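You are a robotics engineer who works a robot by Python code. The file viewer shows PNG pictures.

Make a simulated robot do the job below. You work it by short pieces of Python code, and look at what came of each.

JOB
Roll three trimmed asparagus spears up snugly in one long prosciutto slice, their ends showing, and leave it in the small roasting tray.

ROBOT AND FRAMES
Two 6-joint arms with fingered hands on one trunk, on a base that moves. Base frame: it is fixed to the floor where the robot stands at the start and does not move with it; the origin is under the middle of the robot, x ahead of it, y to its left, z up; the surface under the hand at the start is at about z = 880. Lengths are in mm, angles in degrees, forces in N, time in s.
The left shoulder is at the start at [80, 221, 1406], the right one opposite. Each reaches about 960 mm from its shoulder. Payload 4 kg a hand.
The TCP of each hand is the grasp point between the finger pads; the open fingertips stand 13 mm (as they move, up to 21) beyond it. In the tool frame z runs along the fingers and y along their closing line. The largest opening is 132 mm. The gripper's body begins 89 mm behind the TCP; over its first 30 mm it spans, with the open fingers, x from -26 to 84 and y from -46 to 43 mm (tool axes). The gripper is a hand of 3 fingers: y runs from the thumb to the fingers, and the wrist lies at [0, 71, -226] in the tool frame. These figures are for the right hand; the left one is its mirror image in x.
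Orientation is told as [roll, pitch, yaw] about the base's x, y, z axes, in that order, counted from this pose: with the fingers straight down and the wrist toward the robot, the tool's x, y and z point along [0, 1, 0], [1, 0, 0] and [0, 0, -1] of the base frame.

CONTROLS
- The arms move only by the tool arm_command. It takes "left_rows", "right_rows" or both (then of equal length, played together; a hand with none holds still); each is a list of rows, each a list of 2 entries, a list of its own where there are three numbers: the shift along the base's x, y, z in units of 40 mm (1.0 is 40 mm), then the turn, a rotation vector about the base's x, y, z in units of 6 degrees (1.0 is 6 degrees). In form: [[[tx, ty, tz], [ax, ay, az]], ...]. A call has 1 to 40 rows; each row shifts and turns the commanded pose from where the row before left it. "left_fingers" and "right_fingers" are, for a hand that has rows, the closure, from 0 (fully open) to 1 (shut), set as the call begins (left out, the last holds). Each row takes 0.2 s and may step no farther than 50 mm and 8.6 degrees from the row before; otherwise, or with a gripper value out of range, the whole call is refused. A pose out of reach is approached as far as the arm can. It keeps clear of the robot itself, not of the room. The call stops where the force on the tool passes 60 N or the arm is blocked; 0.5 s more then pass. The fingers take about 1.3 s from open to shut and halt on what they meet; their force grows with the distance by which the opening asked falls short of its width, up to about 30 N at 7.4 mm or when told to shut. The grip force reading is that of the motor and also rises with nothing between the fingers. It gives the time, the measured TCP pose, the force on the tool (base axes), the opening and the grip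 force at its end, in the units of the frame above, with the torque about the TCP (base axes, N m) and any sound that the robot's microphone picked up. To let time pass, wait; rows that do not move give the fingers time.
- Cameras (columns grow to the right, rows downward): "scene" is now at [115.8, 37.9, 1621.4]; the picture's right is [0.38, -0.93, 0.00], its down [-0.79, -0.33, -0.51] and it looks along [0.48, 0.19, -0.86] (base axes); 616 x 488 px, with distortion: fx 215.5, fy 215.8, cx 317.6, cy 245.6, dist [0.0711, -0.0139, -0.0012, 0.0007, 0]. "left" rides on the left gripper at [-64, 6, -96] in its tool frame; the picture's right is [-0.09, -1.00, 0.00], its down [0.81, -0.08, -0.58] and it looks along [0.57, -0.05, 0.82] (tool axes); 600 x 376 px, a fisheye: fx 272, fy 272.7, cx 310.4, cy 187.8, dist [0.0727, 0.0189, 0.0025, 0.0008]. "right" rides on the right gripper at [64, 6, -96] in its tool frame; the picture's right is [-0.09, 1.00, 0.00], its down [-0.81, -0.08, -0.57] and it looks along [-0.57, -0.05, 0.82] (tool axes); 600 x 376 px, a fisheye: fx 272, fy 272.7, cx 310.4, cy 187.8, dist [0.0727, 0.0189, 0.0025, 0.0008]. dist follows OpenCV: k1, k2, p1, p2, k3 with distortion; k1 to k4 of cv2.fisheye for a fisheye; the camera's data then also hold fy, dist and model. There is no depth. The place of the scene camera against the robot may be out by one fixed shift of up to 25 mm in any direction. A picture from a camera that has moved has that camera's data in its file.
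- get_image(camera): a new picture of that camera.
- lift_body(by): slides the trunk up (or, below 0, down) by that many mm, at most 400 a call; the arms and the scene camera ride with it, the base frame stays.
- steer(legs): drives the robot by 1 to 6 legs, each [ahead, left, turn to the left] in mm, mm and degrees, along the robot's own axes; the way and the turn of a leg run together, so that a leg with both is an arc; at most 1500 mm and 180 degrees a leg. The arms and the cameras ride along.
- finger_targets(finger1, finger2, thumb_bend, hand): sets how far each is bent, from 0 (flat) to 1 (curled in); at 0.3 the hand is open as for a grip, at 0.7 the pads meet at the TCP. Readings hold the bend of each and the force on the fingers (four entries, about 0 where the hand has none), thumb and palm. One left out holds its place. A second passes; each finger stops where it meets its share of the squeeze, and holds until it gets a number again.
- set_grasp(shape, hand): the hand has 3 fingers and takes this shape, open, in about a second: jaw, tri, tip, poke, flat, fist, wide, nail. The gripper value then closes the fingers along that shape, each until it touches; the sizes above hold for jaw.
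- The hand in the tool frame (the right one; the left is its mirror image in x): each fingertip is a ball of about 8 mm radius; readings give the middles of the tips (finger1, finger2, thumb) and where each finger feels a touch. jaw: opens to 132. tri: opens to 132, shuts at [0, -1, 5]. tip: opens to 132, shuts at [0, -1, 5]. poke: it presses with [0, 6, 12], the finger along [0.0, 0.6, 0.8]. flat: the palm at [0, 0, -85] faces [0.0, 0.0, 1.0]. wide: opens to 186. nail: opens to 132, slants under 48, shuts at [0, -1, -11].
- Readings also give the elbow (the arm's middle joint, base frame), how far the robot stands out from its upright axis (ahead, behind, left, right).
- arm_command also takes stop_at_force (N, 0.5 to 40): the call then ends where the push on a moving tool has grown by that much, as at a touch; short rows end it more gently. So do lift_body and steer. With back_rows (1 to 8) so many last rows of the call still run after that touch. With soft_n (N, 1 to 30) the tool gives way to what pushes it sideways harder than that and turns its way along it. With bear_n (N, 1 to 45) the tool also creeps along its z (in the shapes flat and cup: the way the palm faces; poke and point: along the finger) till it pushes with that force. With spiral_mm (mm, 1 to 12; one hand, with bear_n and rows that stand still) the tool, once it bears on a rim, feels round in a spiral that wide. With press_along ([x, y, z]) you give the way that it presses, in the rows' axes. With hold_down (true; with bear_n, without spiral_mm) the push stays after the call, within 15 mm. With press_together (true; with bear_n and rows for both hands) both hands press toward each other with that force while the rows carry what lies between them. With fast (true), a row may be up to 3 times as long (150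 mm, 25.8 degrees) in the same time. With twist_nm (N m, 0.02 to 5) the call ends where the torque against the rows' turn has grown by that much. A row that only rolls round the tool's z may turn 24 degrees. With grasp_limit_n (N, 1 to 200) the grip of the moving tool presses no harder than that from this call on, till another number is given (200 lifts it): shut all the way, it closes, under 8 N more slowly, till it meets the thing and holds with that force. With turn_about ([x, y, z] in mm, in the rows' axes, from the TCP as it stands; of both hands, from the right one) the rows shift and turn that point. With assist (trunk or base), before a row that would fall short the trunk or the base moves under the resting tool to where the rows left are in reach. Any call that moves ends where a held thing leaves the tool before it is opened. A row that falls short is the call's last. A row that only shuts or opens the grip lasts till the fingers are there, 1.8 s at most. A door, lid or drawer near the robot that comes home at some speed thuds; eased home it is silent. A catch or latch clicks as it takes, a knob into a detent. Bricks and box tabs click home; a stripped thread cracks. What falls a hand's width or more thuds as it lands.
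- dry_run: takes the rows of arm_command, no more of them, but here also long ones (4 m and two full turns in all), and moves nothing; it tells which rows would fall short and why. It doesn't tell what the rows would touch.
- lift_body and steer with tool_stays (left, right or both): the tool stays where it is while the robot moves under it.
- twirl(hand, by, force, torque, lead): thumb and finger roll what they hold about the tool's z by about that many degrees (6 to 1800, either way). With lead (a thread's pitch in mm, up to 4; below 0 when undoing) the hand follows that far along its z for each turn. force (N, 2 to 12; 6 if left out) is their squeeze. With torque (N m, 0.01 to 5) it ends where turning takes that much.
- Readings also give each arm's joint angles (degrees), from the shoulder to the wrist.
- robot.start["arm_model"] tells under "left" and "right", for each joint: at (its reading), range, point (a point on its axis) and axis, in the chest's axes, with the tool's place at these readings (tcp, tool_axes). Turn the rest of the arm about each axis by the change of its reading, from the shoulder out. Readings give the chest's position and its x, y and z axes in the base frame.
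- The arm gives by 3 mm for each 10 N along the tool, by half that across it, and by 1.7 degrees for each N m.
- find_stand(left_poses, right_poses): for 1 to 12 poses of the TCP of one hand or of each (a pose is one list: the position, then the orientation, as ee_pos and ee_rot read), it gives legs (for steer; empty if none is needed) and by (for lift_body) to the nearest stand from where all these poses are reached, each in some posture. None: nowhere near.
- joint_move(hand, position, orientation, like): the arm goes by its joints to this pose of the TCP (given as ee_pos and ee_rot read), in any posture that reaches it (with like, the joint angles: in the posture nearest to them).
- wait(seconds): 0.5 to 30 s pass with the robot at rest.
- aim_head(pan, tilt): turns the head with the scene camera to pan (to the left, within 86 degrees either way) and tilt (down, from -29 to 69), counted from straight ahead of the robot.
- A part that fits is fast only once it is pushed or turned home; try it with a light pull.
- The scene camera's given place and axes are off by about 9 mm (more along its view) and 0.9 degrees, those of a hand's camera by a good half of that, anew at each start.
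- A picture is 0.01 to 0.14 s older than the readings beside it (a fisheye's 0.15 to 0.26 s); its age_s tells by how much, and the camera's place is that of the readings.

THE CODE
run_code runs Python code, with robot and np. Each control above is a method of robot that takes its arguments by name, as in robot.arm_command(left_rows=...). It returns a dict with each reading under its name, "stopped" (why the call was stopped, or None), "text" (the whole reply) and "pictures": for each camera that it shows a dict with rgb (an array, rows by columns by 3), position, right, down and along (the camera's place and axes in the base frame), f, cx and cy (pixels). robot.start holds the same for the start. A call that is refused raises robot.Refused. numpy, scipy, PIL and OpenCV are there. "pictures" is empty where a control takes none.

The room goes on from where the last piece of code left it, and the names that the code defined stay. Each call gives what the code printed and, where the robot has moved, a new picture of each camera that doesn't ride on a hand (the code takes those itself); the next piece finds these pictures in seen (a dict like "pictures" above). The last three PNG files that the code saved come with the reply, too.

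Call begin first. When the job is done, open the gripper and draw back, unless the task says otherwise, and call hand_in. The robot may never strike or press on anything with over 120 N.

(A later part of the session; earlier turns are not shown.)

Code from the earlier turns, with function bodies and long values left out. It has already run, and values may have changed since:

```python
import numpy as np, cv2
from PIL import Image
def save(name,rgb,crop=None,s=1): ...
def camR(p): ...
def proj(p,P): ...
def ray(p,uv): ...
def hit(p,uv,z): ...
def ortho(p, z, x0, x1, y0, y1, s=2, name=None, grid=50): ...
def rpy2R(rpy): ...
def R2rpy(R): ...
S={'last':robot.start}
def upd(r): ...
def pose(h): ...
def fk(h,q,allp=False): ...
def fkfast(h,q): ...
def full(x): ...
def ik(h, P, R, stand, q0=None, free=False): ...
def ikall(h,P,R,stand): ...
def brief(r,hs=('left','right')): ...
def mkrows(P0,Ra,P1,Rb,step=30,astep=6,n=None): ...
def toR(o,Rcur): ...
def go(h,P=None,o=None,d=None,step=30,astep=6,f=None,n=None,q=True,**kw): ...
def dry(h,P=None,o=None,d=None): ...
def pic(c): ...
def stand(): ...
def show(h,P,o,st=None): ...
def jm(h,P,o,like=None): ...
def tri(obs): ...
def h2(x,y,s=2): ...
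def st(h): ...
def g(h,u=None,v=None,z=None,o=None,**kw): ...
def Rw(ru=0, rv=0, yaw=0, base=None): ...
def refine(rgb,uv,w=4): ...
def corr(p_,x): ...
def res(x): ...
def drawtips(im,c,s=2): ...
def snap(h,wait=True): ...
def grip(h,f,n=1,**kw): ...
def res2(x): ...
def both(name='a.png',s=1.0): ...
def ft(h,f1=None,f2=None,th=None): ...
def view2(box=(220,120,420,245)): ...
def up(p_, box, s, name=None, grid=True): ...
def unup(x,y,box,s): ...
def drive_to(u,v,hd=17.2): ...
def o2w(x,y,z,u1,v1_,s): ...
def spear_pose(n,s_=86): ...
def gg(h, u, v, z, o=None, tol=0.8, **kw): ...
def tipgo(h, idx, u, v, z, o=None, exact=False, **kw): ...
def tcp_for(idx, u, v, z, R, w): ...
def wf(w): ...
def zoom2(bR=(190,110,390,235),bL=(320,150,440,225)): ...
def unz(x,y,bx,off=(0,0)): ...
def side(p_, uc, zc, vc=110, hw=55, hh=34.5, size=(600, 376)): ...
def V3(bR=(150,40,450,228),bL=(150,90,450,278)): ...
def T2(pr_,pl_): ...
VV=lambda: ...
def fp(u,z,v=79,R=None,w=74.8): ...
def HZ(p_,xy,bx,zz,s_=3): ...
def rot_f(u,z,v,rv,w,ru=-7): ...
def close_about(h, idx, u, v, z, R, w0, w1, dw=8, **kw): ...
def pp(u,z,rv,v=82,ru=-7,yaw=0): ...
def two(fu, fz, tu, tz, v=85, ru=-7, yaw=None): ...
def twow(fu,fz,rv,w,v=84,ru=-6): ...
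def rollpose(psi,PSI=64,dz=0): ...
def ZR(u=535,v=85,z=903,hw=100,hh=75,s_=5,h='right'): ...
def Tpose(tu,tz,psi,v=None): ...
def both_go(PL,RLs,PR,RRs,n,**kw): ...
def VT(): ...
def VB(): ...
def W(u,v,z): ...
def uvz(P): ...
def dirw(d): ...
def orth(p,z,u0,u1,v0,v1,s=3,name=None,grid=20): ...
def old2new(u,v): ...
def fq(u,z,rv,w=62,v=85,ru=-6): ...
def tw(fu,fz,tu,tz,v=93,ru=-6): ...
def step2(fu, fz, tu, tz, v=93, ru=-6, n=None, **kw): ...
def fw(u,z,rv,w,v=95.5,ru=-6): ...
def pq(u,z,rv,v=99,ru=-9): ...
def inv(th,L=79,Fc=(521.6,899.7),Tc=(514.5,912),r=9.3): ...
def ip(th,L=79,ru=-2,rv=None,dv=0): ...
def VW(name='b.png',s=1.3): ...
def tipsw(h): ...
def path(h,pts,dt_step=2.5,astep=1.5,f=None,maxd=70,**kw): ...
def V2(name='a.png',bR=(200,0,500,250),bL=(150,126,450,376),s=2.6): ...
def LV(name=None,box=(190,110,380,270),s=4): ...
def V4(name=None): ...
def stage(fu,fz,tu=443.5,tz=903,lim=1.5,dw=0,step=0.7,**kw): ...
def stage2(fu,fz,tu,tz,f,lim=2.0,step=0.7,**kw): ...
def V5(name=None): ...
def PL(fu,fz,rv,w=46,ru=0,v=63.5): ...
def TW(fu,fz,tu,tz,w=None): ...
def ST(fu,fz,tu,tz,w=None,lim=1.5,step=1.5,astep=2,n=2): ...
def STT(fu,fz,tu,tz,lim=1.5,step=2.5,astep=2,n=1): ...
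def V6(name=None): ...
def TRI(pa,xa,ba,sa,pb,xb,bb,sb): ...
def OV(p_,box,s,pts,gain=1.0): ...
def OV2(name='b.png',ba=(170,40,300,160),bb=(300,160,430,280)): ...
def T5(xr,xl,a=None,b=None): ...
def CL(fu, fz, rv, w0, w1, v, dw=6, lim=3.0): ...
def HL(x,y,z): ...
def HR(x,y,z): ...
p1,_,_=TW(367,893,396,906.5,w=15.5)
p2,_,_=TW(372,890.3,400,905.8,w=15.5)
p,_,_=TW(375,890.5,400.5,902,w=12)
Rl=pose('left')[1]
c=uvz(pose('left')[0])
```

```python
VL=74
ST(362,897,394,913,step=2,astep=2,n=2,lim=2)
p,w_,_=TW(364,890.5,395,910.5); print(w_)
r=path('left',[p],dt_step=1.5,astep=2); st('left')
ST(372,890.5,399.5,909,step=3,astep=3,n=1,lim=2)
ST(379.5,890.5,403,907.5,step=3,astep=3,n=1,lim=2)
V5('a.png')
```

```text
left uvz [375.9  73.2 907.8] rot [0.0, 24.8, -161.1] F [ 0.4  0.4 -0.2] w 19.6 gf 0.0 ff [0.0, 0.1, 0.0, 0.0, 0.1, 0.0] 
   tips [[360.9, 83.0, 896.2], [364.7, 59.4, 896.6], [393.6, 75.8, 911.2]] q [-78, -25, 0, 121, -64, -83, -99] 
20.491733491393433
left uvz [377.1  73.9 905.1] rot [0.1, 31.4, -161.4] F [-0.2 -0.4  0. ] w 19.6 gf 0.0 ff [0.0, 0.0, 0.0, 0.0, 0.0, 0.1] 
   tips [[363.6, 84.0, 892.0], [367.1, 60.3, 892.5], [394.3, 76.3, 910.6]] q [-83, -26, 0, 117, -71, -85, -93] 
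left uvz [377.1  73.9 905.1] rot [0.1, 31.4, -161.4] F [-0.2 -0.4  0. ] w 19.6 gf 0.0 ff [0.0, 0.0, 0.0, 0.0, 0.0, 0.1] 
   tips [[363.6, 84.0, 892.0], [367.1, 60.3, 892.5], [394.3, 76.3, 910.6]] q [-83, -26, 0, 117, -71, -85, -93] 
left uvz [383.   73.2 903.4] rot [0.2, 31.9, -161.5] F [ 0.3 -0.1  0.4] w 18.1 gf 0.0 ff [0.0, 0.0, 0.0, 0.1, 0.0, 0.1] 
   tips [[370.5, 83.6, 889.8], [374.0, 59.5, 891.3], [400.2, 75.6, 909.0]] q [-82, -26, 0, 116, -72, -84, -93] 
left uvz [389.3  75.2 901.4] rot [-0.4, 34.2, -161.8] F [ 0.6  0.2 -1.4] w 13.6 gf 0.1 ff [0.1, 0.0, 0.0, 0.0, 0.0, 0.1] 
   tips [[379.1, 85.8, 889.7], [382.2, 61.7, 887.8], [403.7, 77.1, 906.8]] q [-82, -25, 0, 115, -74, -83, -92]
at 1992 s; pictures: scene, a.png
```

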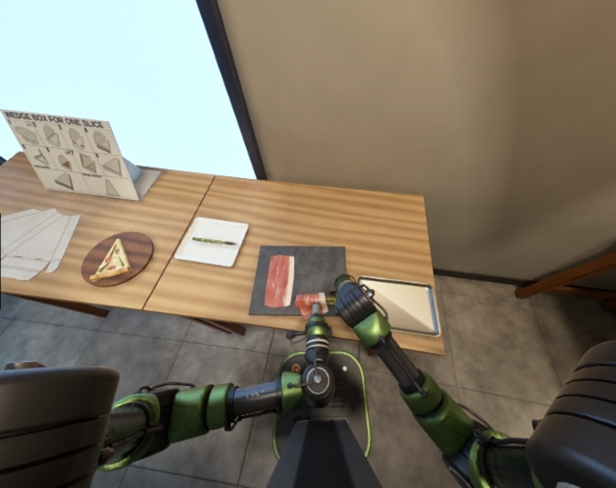

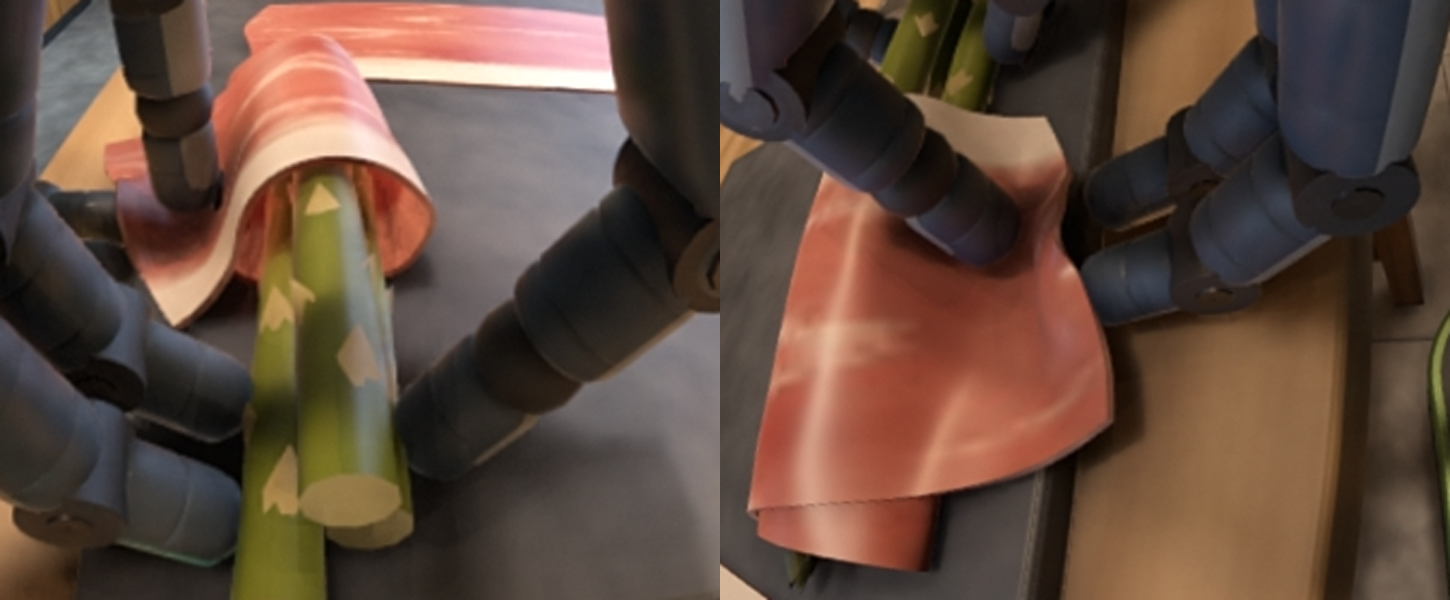

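```python
ST(381,896,403,908,step=3,astep=3,n=1,lim=2)
ST(385.5,900.5,403,909,step=3,astep=3,n=1,lim=2)
V5('a.png')
```

```text
left uvz [389.2  72.6 906.2] rot [0.2, 26.4, -161.6] F [-0.4  1.2  0.1] w 7.8 gf 0.9 ff [0.0, 0.5, 0.0, 0.0, 0.0, 0.0] 
   tips [[378.4, 82.8, 896.2], [382.6, 59.4, 897.0], [401.8, 74.8, 908.2]] q [-76, -25, 0, 119, -65, -80, -99] 
left uvz [391.4  73.2 909.3] rot [-0.1, 22.8, -161.6] F [-2.  -0.5  0.4] w 4.3 gf 2.4 ff [0.0, 1.7, 0.0, 0.0, 0.0, 0.0] 
   tips [[383.9, 83.7, 901.4], [384.0, 59.9, 899.6], [402.1, 74.1, 909.5]] q [-73, -24, 0, 121, -61, -79, -103]
at 1998 s; pictures: scene, a.png
```

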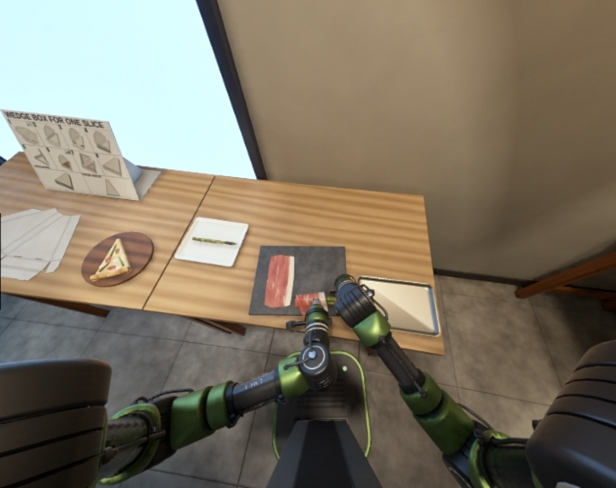

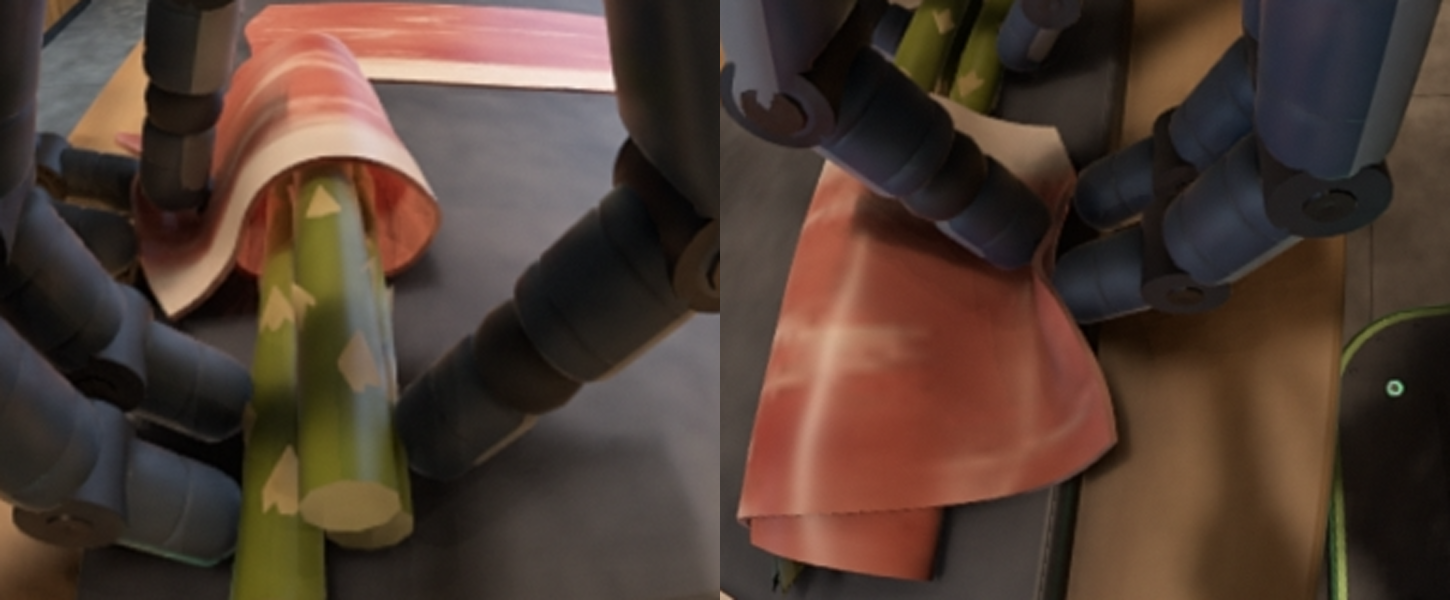

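```python
c=uvz(pose('left')[0]); Rl=pose('left')[1]
r=path('left',[(c[0]+1,c[1],c[2]+3.5,Rl)],dt_step=1.5); st('left')
grip('left',1.0,n=5,grasp_limit_n=3.3); st('left')
V5('a.png')
Image.fromarray(OV(S['L'],(240,180,350,290),6,[],1.8)).save('b.png')
```

```text
left uvz [393.5  73.2 910.6] rot [0.0, 22.9, -161.6] F [-0.8 -0.3 -0.4] w 3.9 gf 0.0 ff [0.0, 0.0, 0.0, 0.0, 0.0, 0.0] 
   tips [[386.0, 83.7, 902.6], [389.1, 59.8, 902.1], [404.6, 75.0, 911.3]] q [-73, -24, 0, 121, -61, -79, -104] STOP stopped in row 3 (left hand): the held thing left the tool; the commanded pose is now the measured one
left uvz [393.5  73.2 910.6] rot [0.0, 22.9, -161.6] F [-0.8 -0.3 -0.4] w 3.9 gf 0.0 ff [0.0, 0.0, 0.0, 0.0, 0.0, 0.0] 
   tips [[386.0, 83.7, 902.6], [389.1, 59.8, 902.1], [404.6, 75.0, 911.3]] q [-73, -24, 0, 121, -61, -79, -104] STOP stopped in row 3 (left hand): the held thing left the tool; the commanded pose is now the measured one
left uvz [393.3  73.2 910.5] rot [0.0, 22.9, -161.6] F [ 0.4 -0.4 -1.5] w 0.2 gf 3.3 ff [0.0, 0.0, 0.1, 0.1, 0.0, 0.0] 
   tips [[389.8, 84.8, 903.0], [394.0, 61.5, 902.7], [400.6, 74.8, 908.2]] q [-73, -24, 0, 121, -61, -79, -104]
at 2004 s; pictures: scene, a.png, b.png
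```

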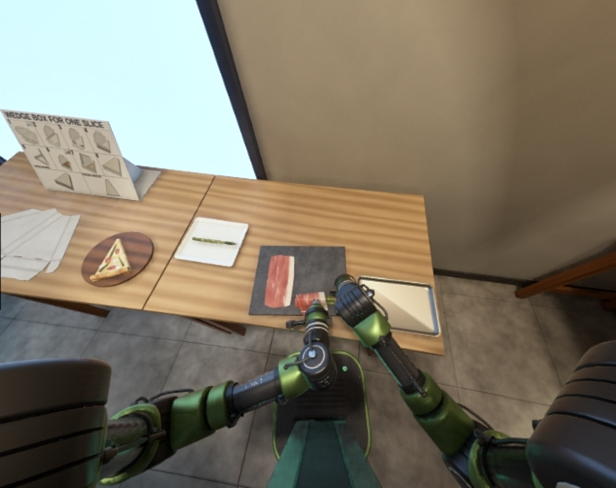

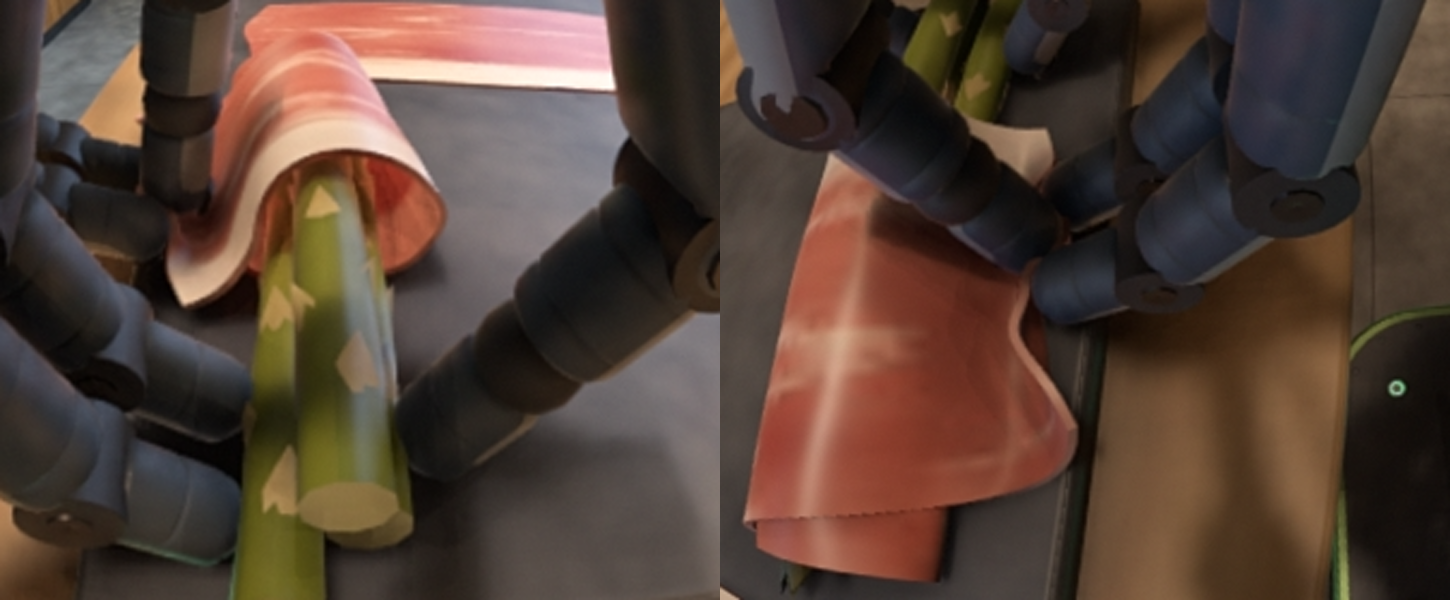

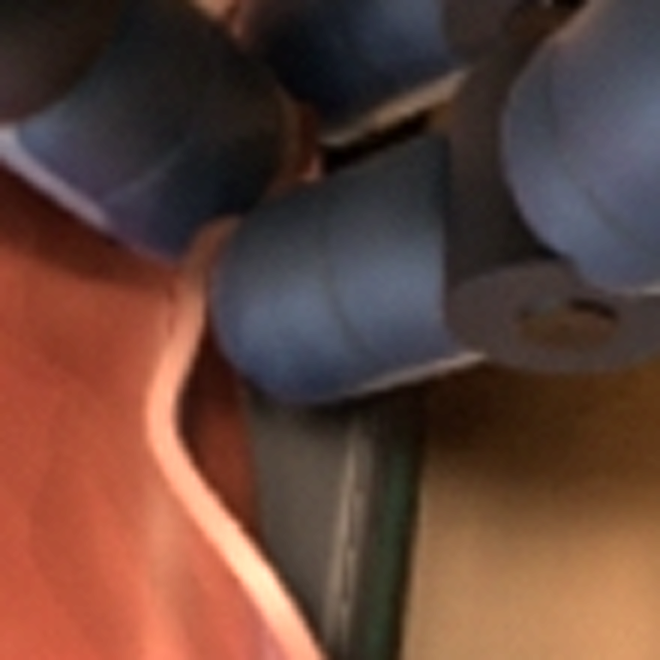

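```python
c=uvz(pose('left')[0]); Rl=pose('left')[1]
r=path('left',[(c[0]-2,c[1],c[2]+17,Rl)],dt_step=2); st('left')
V5('a.png')
```

```text
left uvz [391.7  73.3 927.7] rot [0.0, 22.9, -161.6] F [-0.3 -0.8  0.3] w 0.2 gf 3.4 ff [0.0, 0.0, 0.0, 0.1, 0.0, 0.0] 
   tips [[388.2, 84.9, 920.2], [392.4, 61.6, 919.9], [399.0, 74.9, 925.4]] q [-73, -25, 0, 124, -60, -81, -106] 
left uvz [391.7  73.3 927.7] rot [0.0, 22.9, -161.6] F [-0.3 -0.8  0.3] w 0.2 gf 3.4 ff [0.0, 0.0, 0.0, 0.1, 0.0, 0.0] 
   tips [[388.2, 84.9, 920.2], [392.4, 61.6, 919.9], [399.0, 74.9, 925.4]] q [-73, -25, 0, 124, -60, -81, -106]
at 2010 s; pictures: scene, a.png
```

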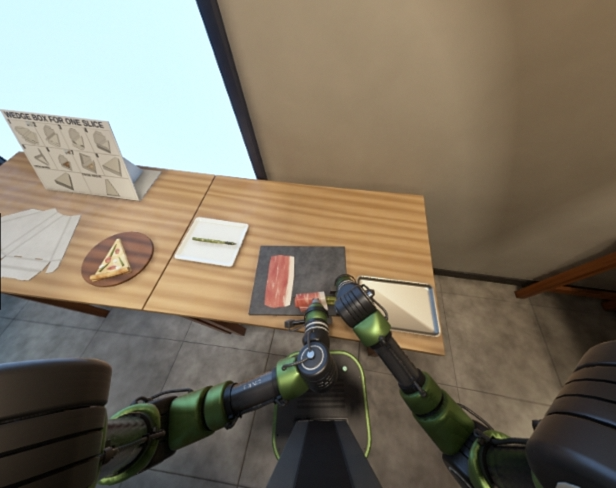

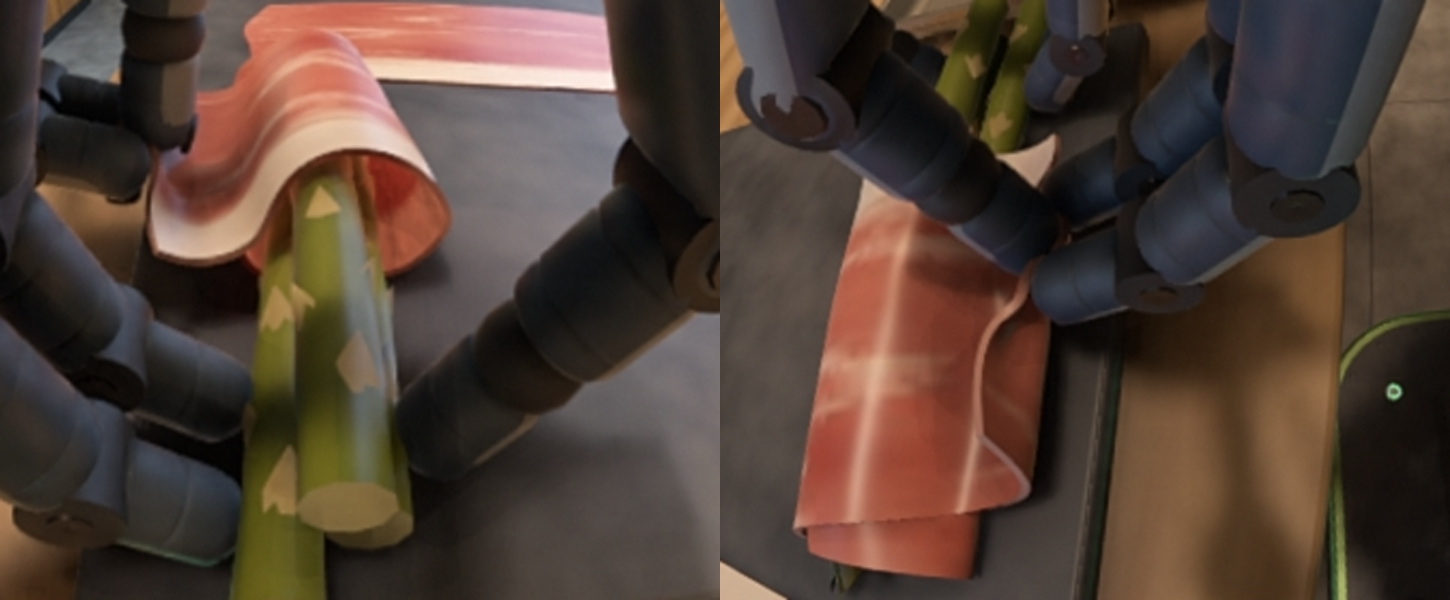

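```python
YW=7
pts=[pp(398,940,-22,73,0,YW),pp(408,958,-18,74,0,YW),pp(425,972,-14,76,0,YW)]
r=path('left',pts,dt_step=2.5,astep=1.5); st('left'); st('right')
VW('b.png'); V5('a.png')
```

```text
left uvz [422.2  76.8 977.6] rot [0.0, 14.0, -162.6] F [-0.8  0.6  0. ] w 0.2 gf 3.2 ff [0.0, 0.0, 0.0, 0.0, 0.0, 0.0] 
   tips [[417.7, 88.4, 970.4], [421.4, 64.9, 970.1], [429.1, 78.3, 974.2]] q [-59, -18, 0, 132, -45, -82, -127] 
left uvz [422.2  76.8 977.6] rot [0.0, 14.0, -162.6] F [-0.8  0.6  0. ] w 0.2 gf 3.2 ff [0.0, 0.0, 0.0, 0.0, 0.0, 0.0] 
   tips [[417.7, 88.4, 970.4], [421.4, 64.9, 970.1], [429.1, 78.3, 974.2]] q [-59, -18, 0, 132, -45, -82, -127] 
right uvz [441.    1.1 908.5] rot [-3.4, 1.1, -162.6] F [0.3 0.5 0.4] w 26.6 gf 5.7 ff [2.0, 3.4, 0.0, 0.0, 5.1, 0.0] 
   tips [[420.4, -12.3, 900.9], [419.5, 10.6, 904.3], [460.6, 3.5, 905.8]] q [-37, -23, 0, 127, -23, -70, -140]
at 2020 s; pictures: scene, b.png, a.png
```

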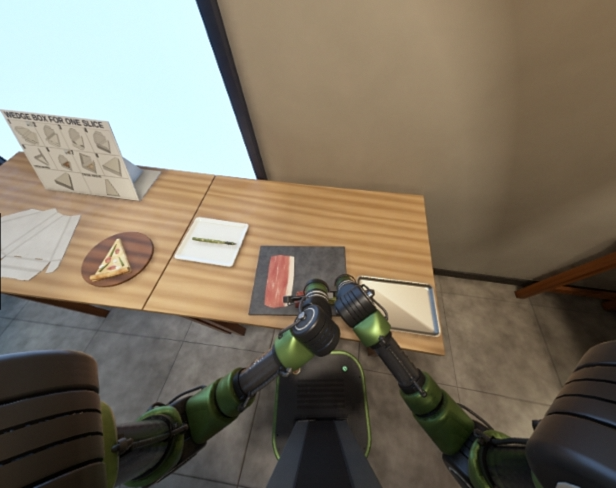

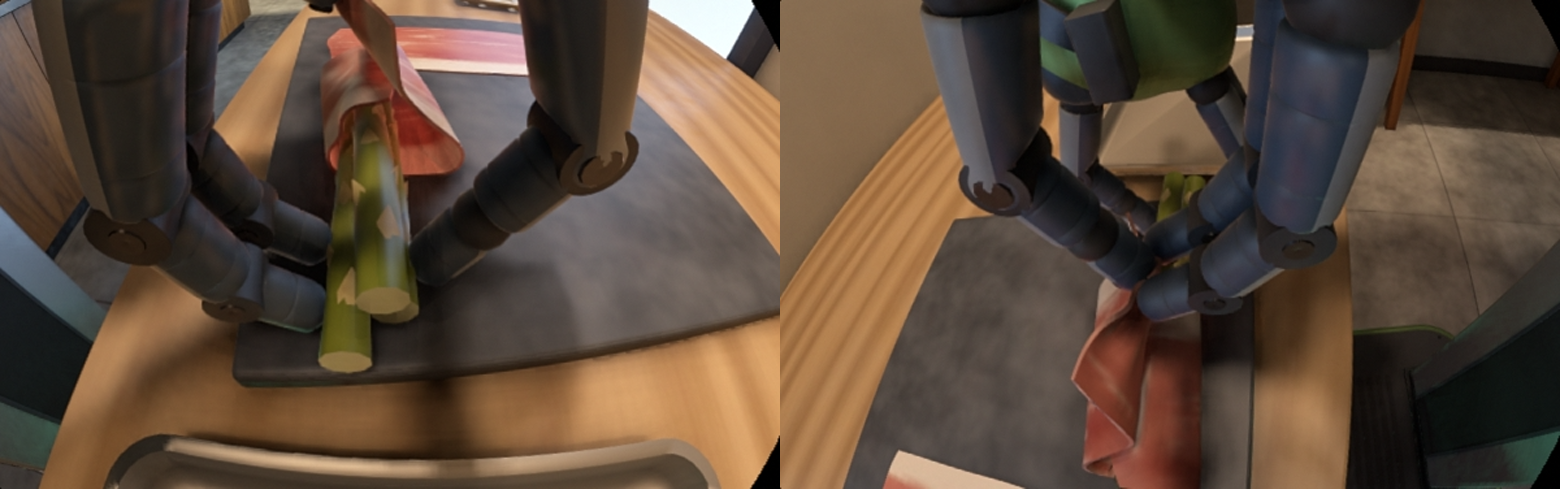

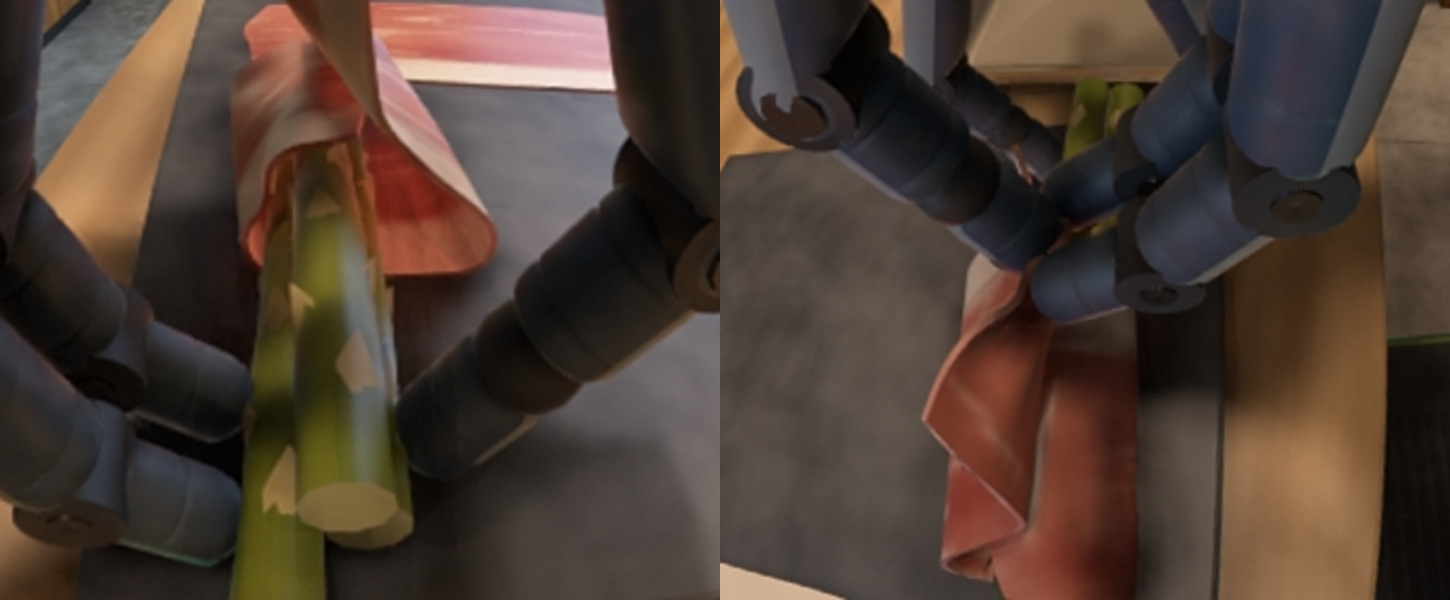

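```python
pts=[pp(450,978,-8,79,0,YW),pp(485,972,0,83,0,YW)]
r=path('left',pts,dt_step=3,astep=1.5); st('left'); st('right')
VW('b.png'); 
a,b=S['R'],S['L']
Image.fromarray(np.hstack([up(a,(210,10,400,160),4),up(b,(280,176,480,376),3)])).save('a.png')
```

```text
left uvz [485.5  83.2 976.1] rot [-0.2, -0.1, -162.5] F [-0.3  0.7 -0.9] w 0.2 gf 4.2 ff [0.0, 0.1, 0.0, 0.1, 0.1, 0.1] 
   tips [[479.3, 94.5, 970.0], [483.0, 71.1, 969.3], [491.3, 84.5, 971.1]] q [-42, -5, 0, 124, -26, -88, -145] 
left uvz [485.5  83.2 976.1] rot [-0.2, -0.1, -162.5] F [-0.3  0.7 -0.9] w 0.2 gf 4.2 ff [0.0, 0.1, 0.0, 0.1, 0.1, 0.1] 
   tips [[479.3, 94.5, 970.0], [483.0, 71.1, 969.3], [491.3, 84.5, 971.1]] q [-42, -5, 0, 124, -26, -88, -145] 
right uvz [441.5   0.  910. ] rot [-3.4, 1.0, -162.6] F [-0.4 -0.4  0.1] w 26.6 gf 5.7 ff [1.9, 3.3, 0.0, 0.0, 5.1, 0.1] 
   tips [[420.9, -13.4, 902.5], [419.9, 9.5, 905.9], [461.1, 2.4, 907.2]] q [-37, -23, 0, 127, -23, -70, -140]
at 2029 s; pictures: scene, b.png, a.png
```

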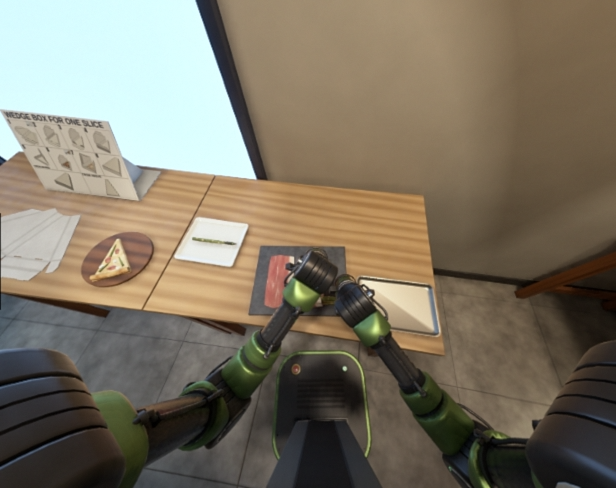

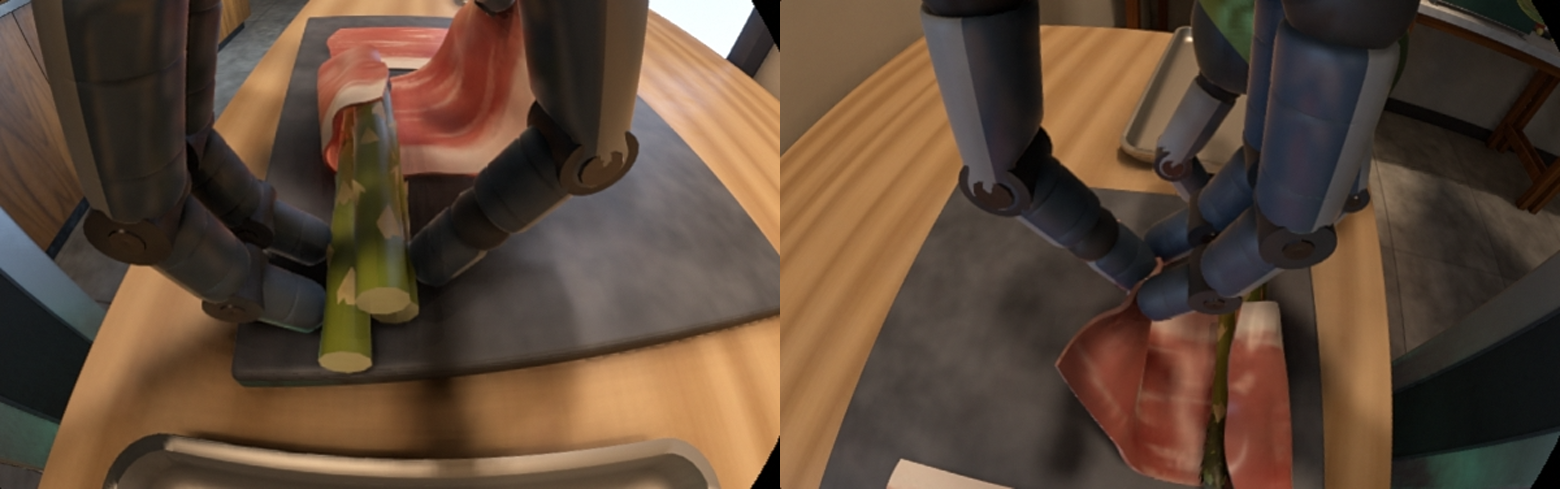

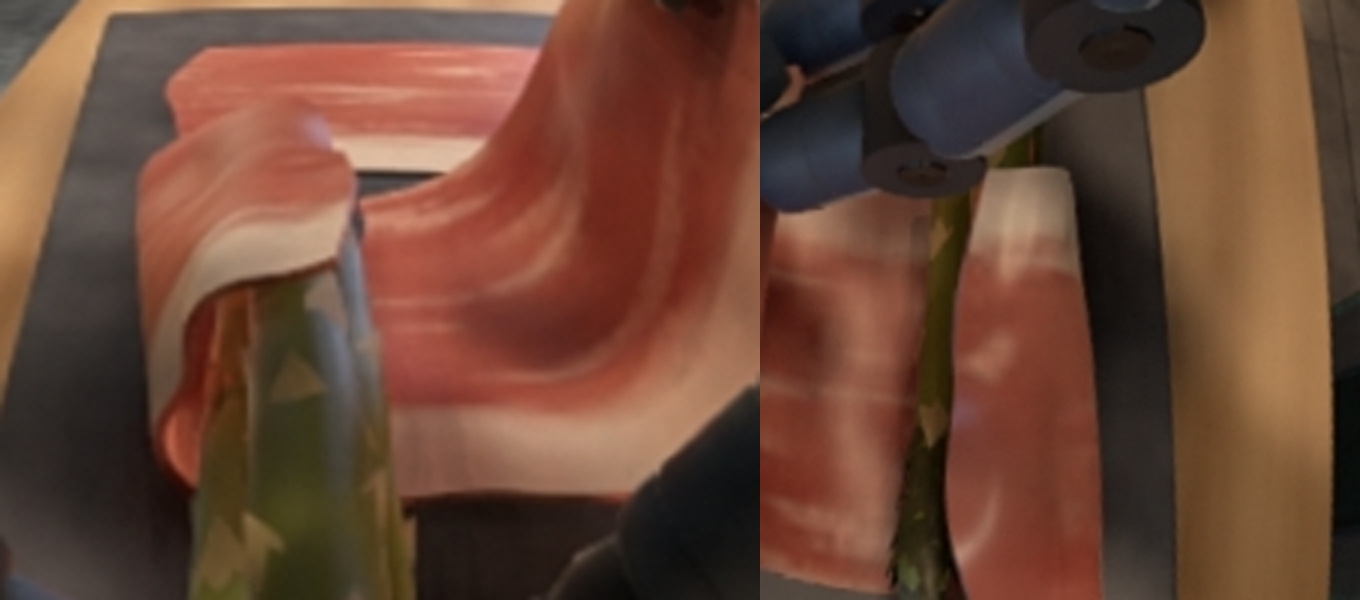

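```python
a,b=S['R'],S['L']
i1=orth(a,893,380,520,-40,190,s=3); i2=orth(b,893,380,520,-40,190,s=3); i3=orth(b,918,380,520,-40,190,s=3); i4=orth(a,918,380,520,-40,190,s=3)
i1,i2,i3,i4=[np.array(x) for x in (i1,i2,i3,i4)]
Image.fromarray(np.vstack([np.hstack([i1,i2]),np.hstack([i4,i3])])).save('a.png')
```

```text
at 2029 s; pictures: a.png
```

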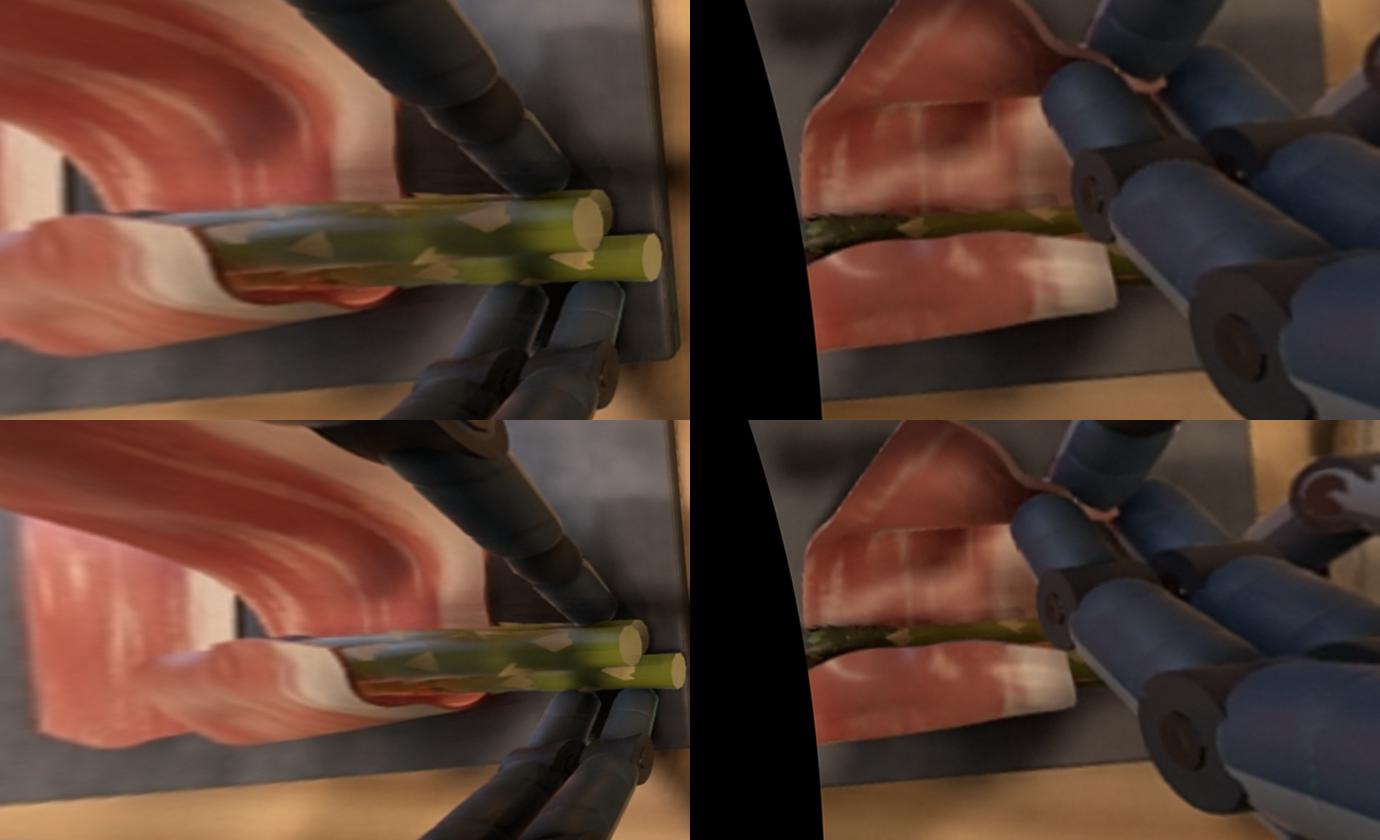

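```python
YW=5
r=path('left',[pp(490,970,0,106,0,YW)],dt_step=3,astep=1.5); st('left')
Rr=Rw(3.5,-1.0,9)
r=path('right',[(440.5,14.5,910.0,Rr)],dt_step=1.5,astep=0.5,stop_at_force=4); st('right')
def OO(name='a.png',z1=893,z2=918,u0=380,u1=520,v0=-20,v1=210):
    a=snap('right'); b=snap('left',False); S['R'],S['L']=a,b
    i1=orth(a,z1,u0,u1,v0,v1,s=3); i2=orth(b,z1,u0,u1,v0,v1,s=3); i3=orth(b,z2,u0,u1,v0,v1,s=3); i4=orth(a,z2,u0,u1,v0,v1,s=3)
    i1,i2,i3,i4=[np.array(x) for x in (i1,i2,i3,i4)]
    Image.fromarray(np.vstack([np.hstack([i1,i2]),np.hstack([i4,i3])])).save(name)
OO()
a,b=S['R'],S['L']
Image.fromarray(np.hstack([up(a,(200,10,420,210),3),up(b,(200,176,460,376),3)])).save('b.png')
```

```text
left uvz [489.2 105.5 973.5] rot [0.3, -0.1, -164.4] F [-0.1  0.  -0.2] w 0.2 gf 3.0 ff [0.0, 0.1, 0.1, 0.0, 0.0, 0.0] 
   tips [[483.4, 117.0, 967.2], [486.3, 93.4, 966.8], [495.1, 106.6, 968.5]] q [-37, -7, 0, 126, -22, -85, -149] 
left uvz [489.2 105.5 973.5] rot [0.3, -0.1, -164.4] F [-0.1  0.  -0.2] w 0.2 gf 3.0 ff [0.0, 0.1, 0.1, 0.0, 0.0, 0.0] 
   tips [[483.4, 117.0, 967.2], [486.3, 93.4, 966.8], [495.1, 106.6, 968.5]] q [-37, -7, 0, 126, -22, -85, -149] 
right uvz [439.7  13.8 909.3] rot [-3.4, 1.3, -160.6] F [ 1.  -0.2  0.4] w 26.6 gf 5.3 ff [1.9, 3.3, 0.1, 0.0, 5.3, 0.1] 
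   tips [[419.6, -0.3, 901.6], [417.8, 22.5, 905.0], [459.2, 16.8, 906.6]] q [-40, -22, 0, 126, -23, -70, -140] 
right uvz [439.7  13.8 909.3] rot [-3.4, 1.3, -160.6] F [ 1.  -0.2  0.4] w 26.6 gf 5.3 ff [1.9, 3.3, 0.1, 0.0, 5.3, 0.1] 
   tips [[419.6, -0.3, 901.6], [417.8, 22.5, 905.0], [459.2, 16.8, 906.6]] q [-40, -22, 0, 126, -23, -70, -140]
at 2038 s; pictures: scene, a.png, b.png
```

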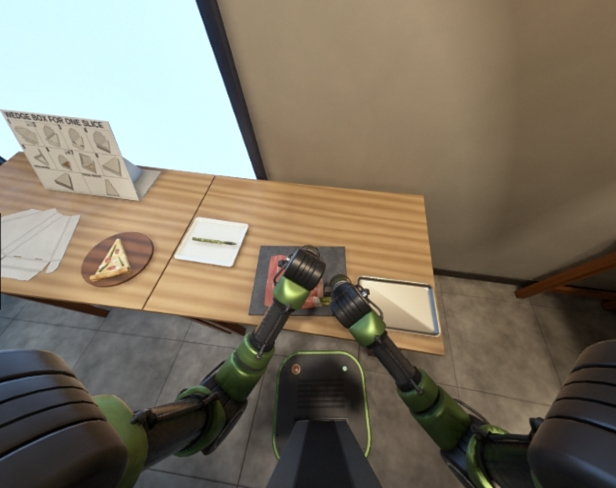

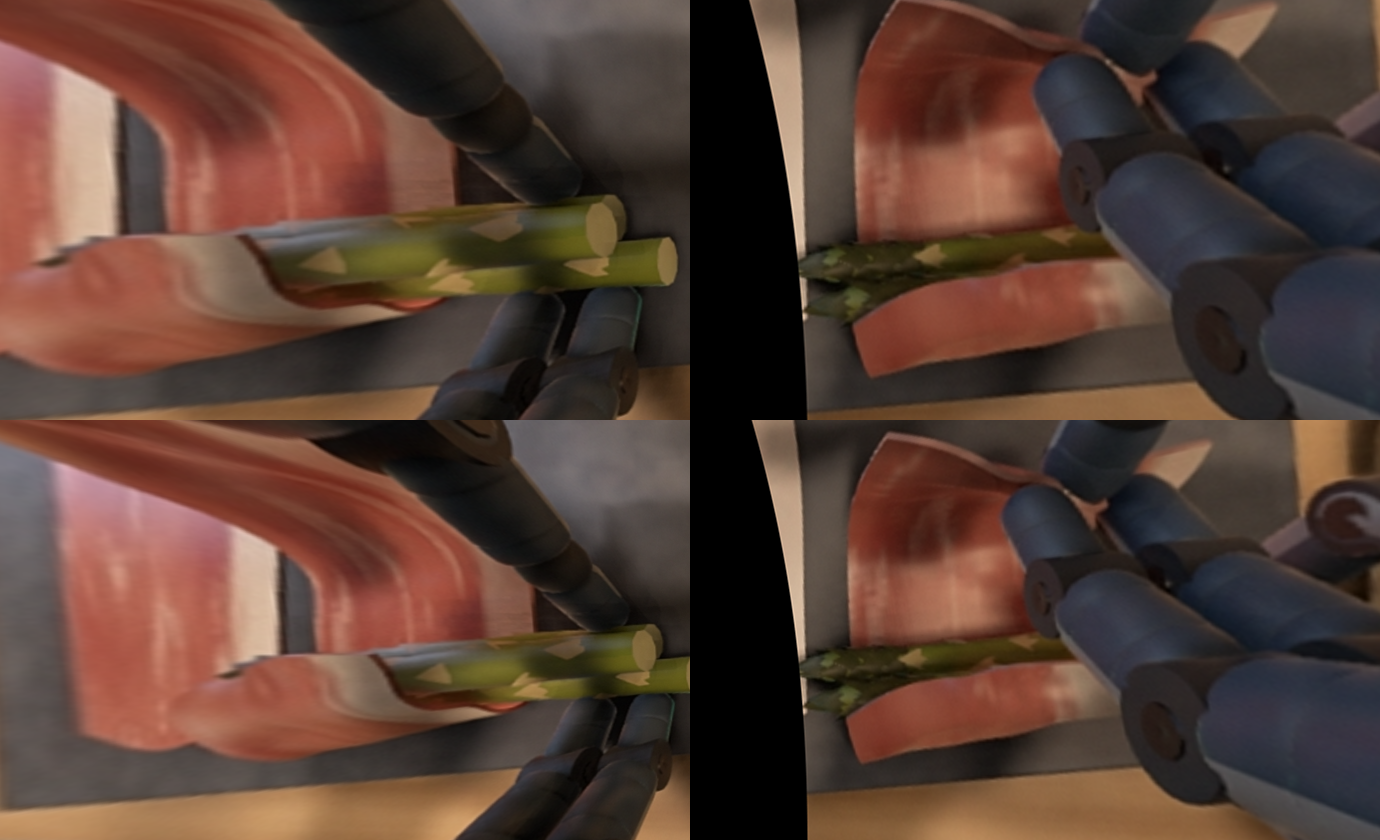

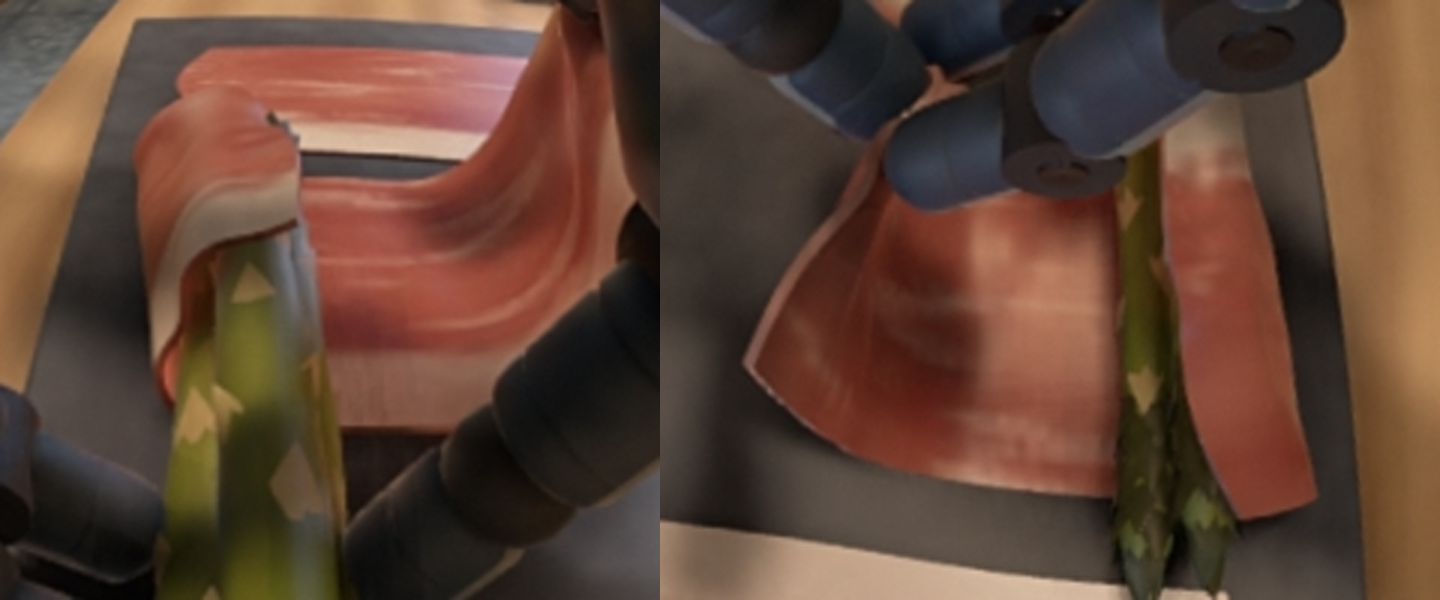

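```python
Rr=Rw(3.5,-1.0,12.5)
r=path('right',[(440.0,29,909.8,Rr)],dt_step=1.5,astep=0.5,stop_at_force=4); st('right')
OO()
def BB(name='b.png'):
    a,b=S['R'],S['L']
    Image.fromarray(np.hstack([up(a,(200,10,420,210),3),up(b,(200,176,460,376),3)])).save(name)
BB()
```

```text
right uvz [439.4  30.5 909.3] rot [-3.3, 1.0, -156.9] F [-0.  -0.8 -1.3] w 26.6 gf 5.5 ff [1.9, 3.3, 0.0, 0.0, 5.2, 0.0] 
   tips [[420.2, 15.1, 901.8], [417.0, 37.8, 905.1], [458.7, 34.8, 906.5]] q [-41, -20, 0, 125, -21, -70, -143] 
right uvz [439.4  30.5 909.3] rot [-3.3, 1.0, -156.9] F [-0.  -0.8 -1.3] w 26.6 gf 5.5 ff [1.9, 3.3, 0.0, 0.0, 5.2, 0.0] 
   tips [[420.2, 15.1, 901.8], [417.0, 37.8, 905.1], [458.7, 34.8, 906.5]] q [-41, -20, 0, 125, -21, -70, -143]
at 2044 s; pictures: scene, a.png, b.png
```

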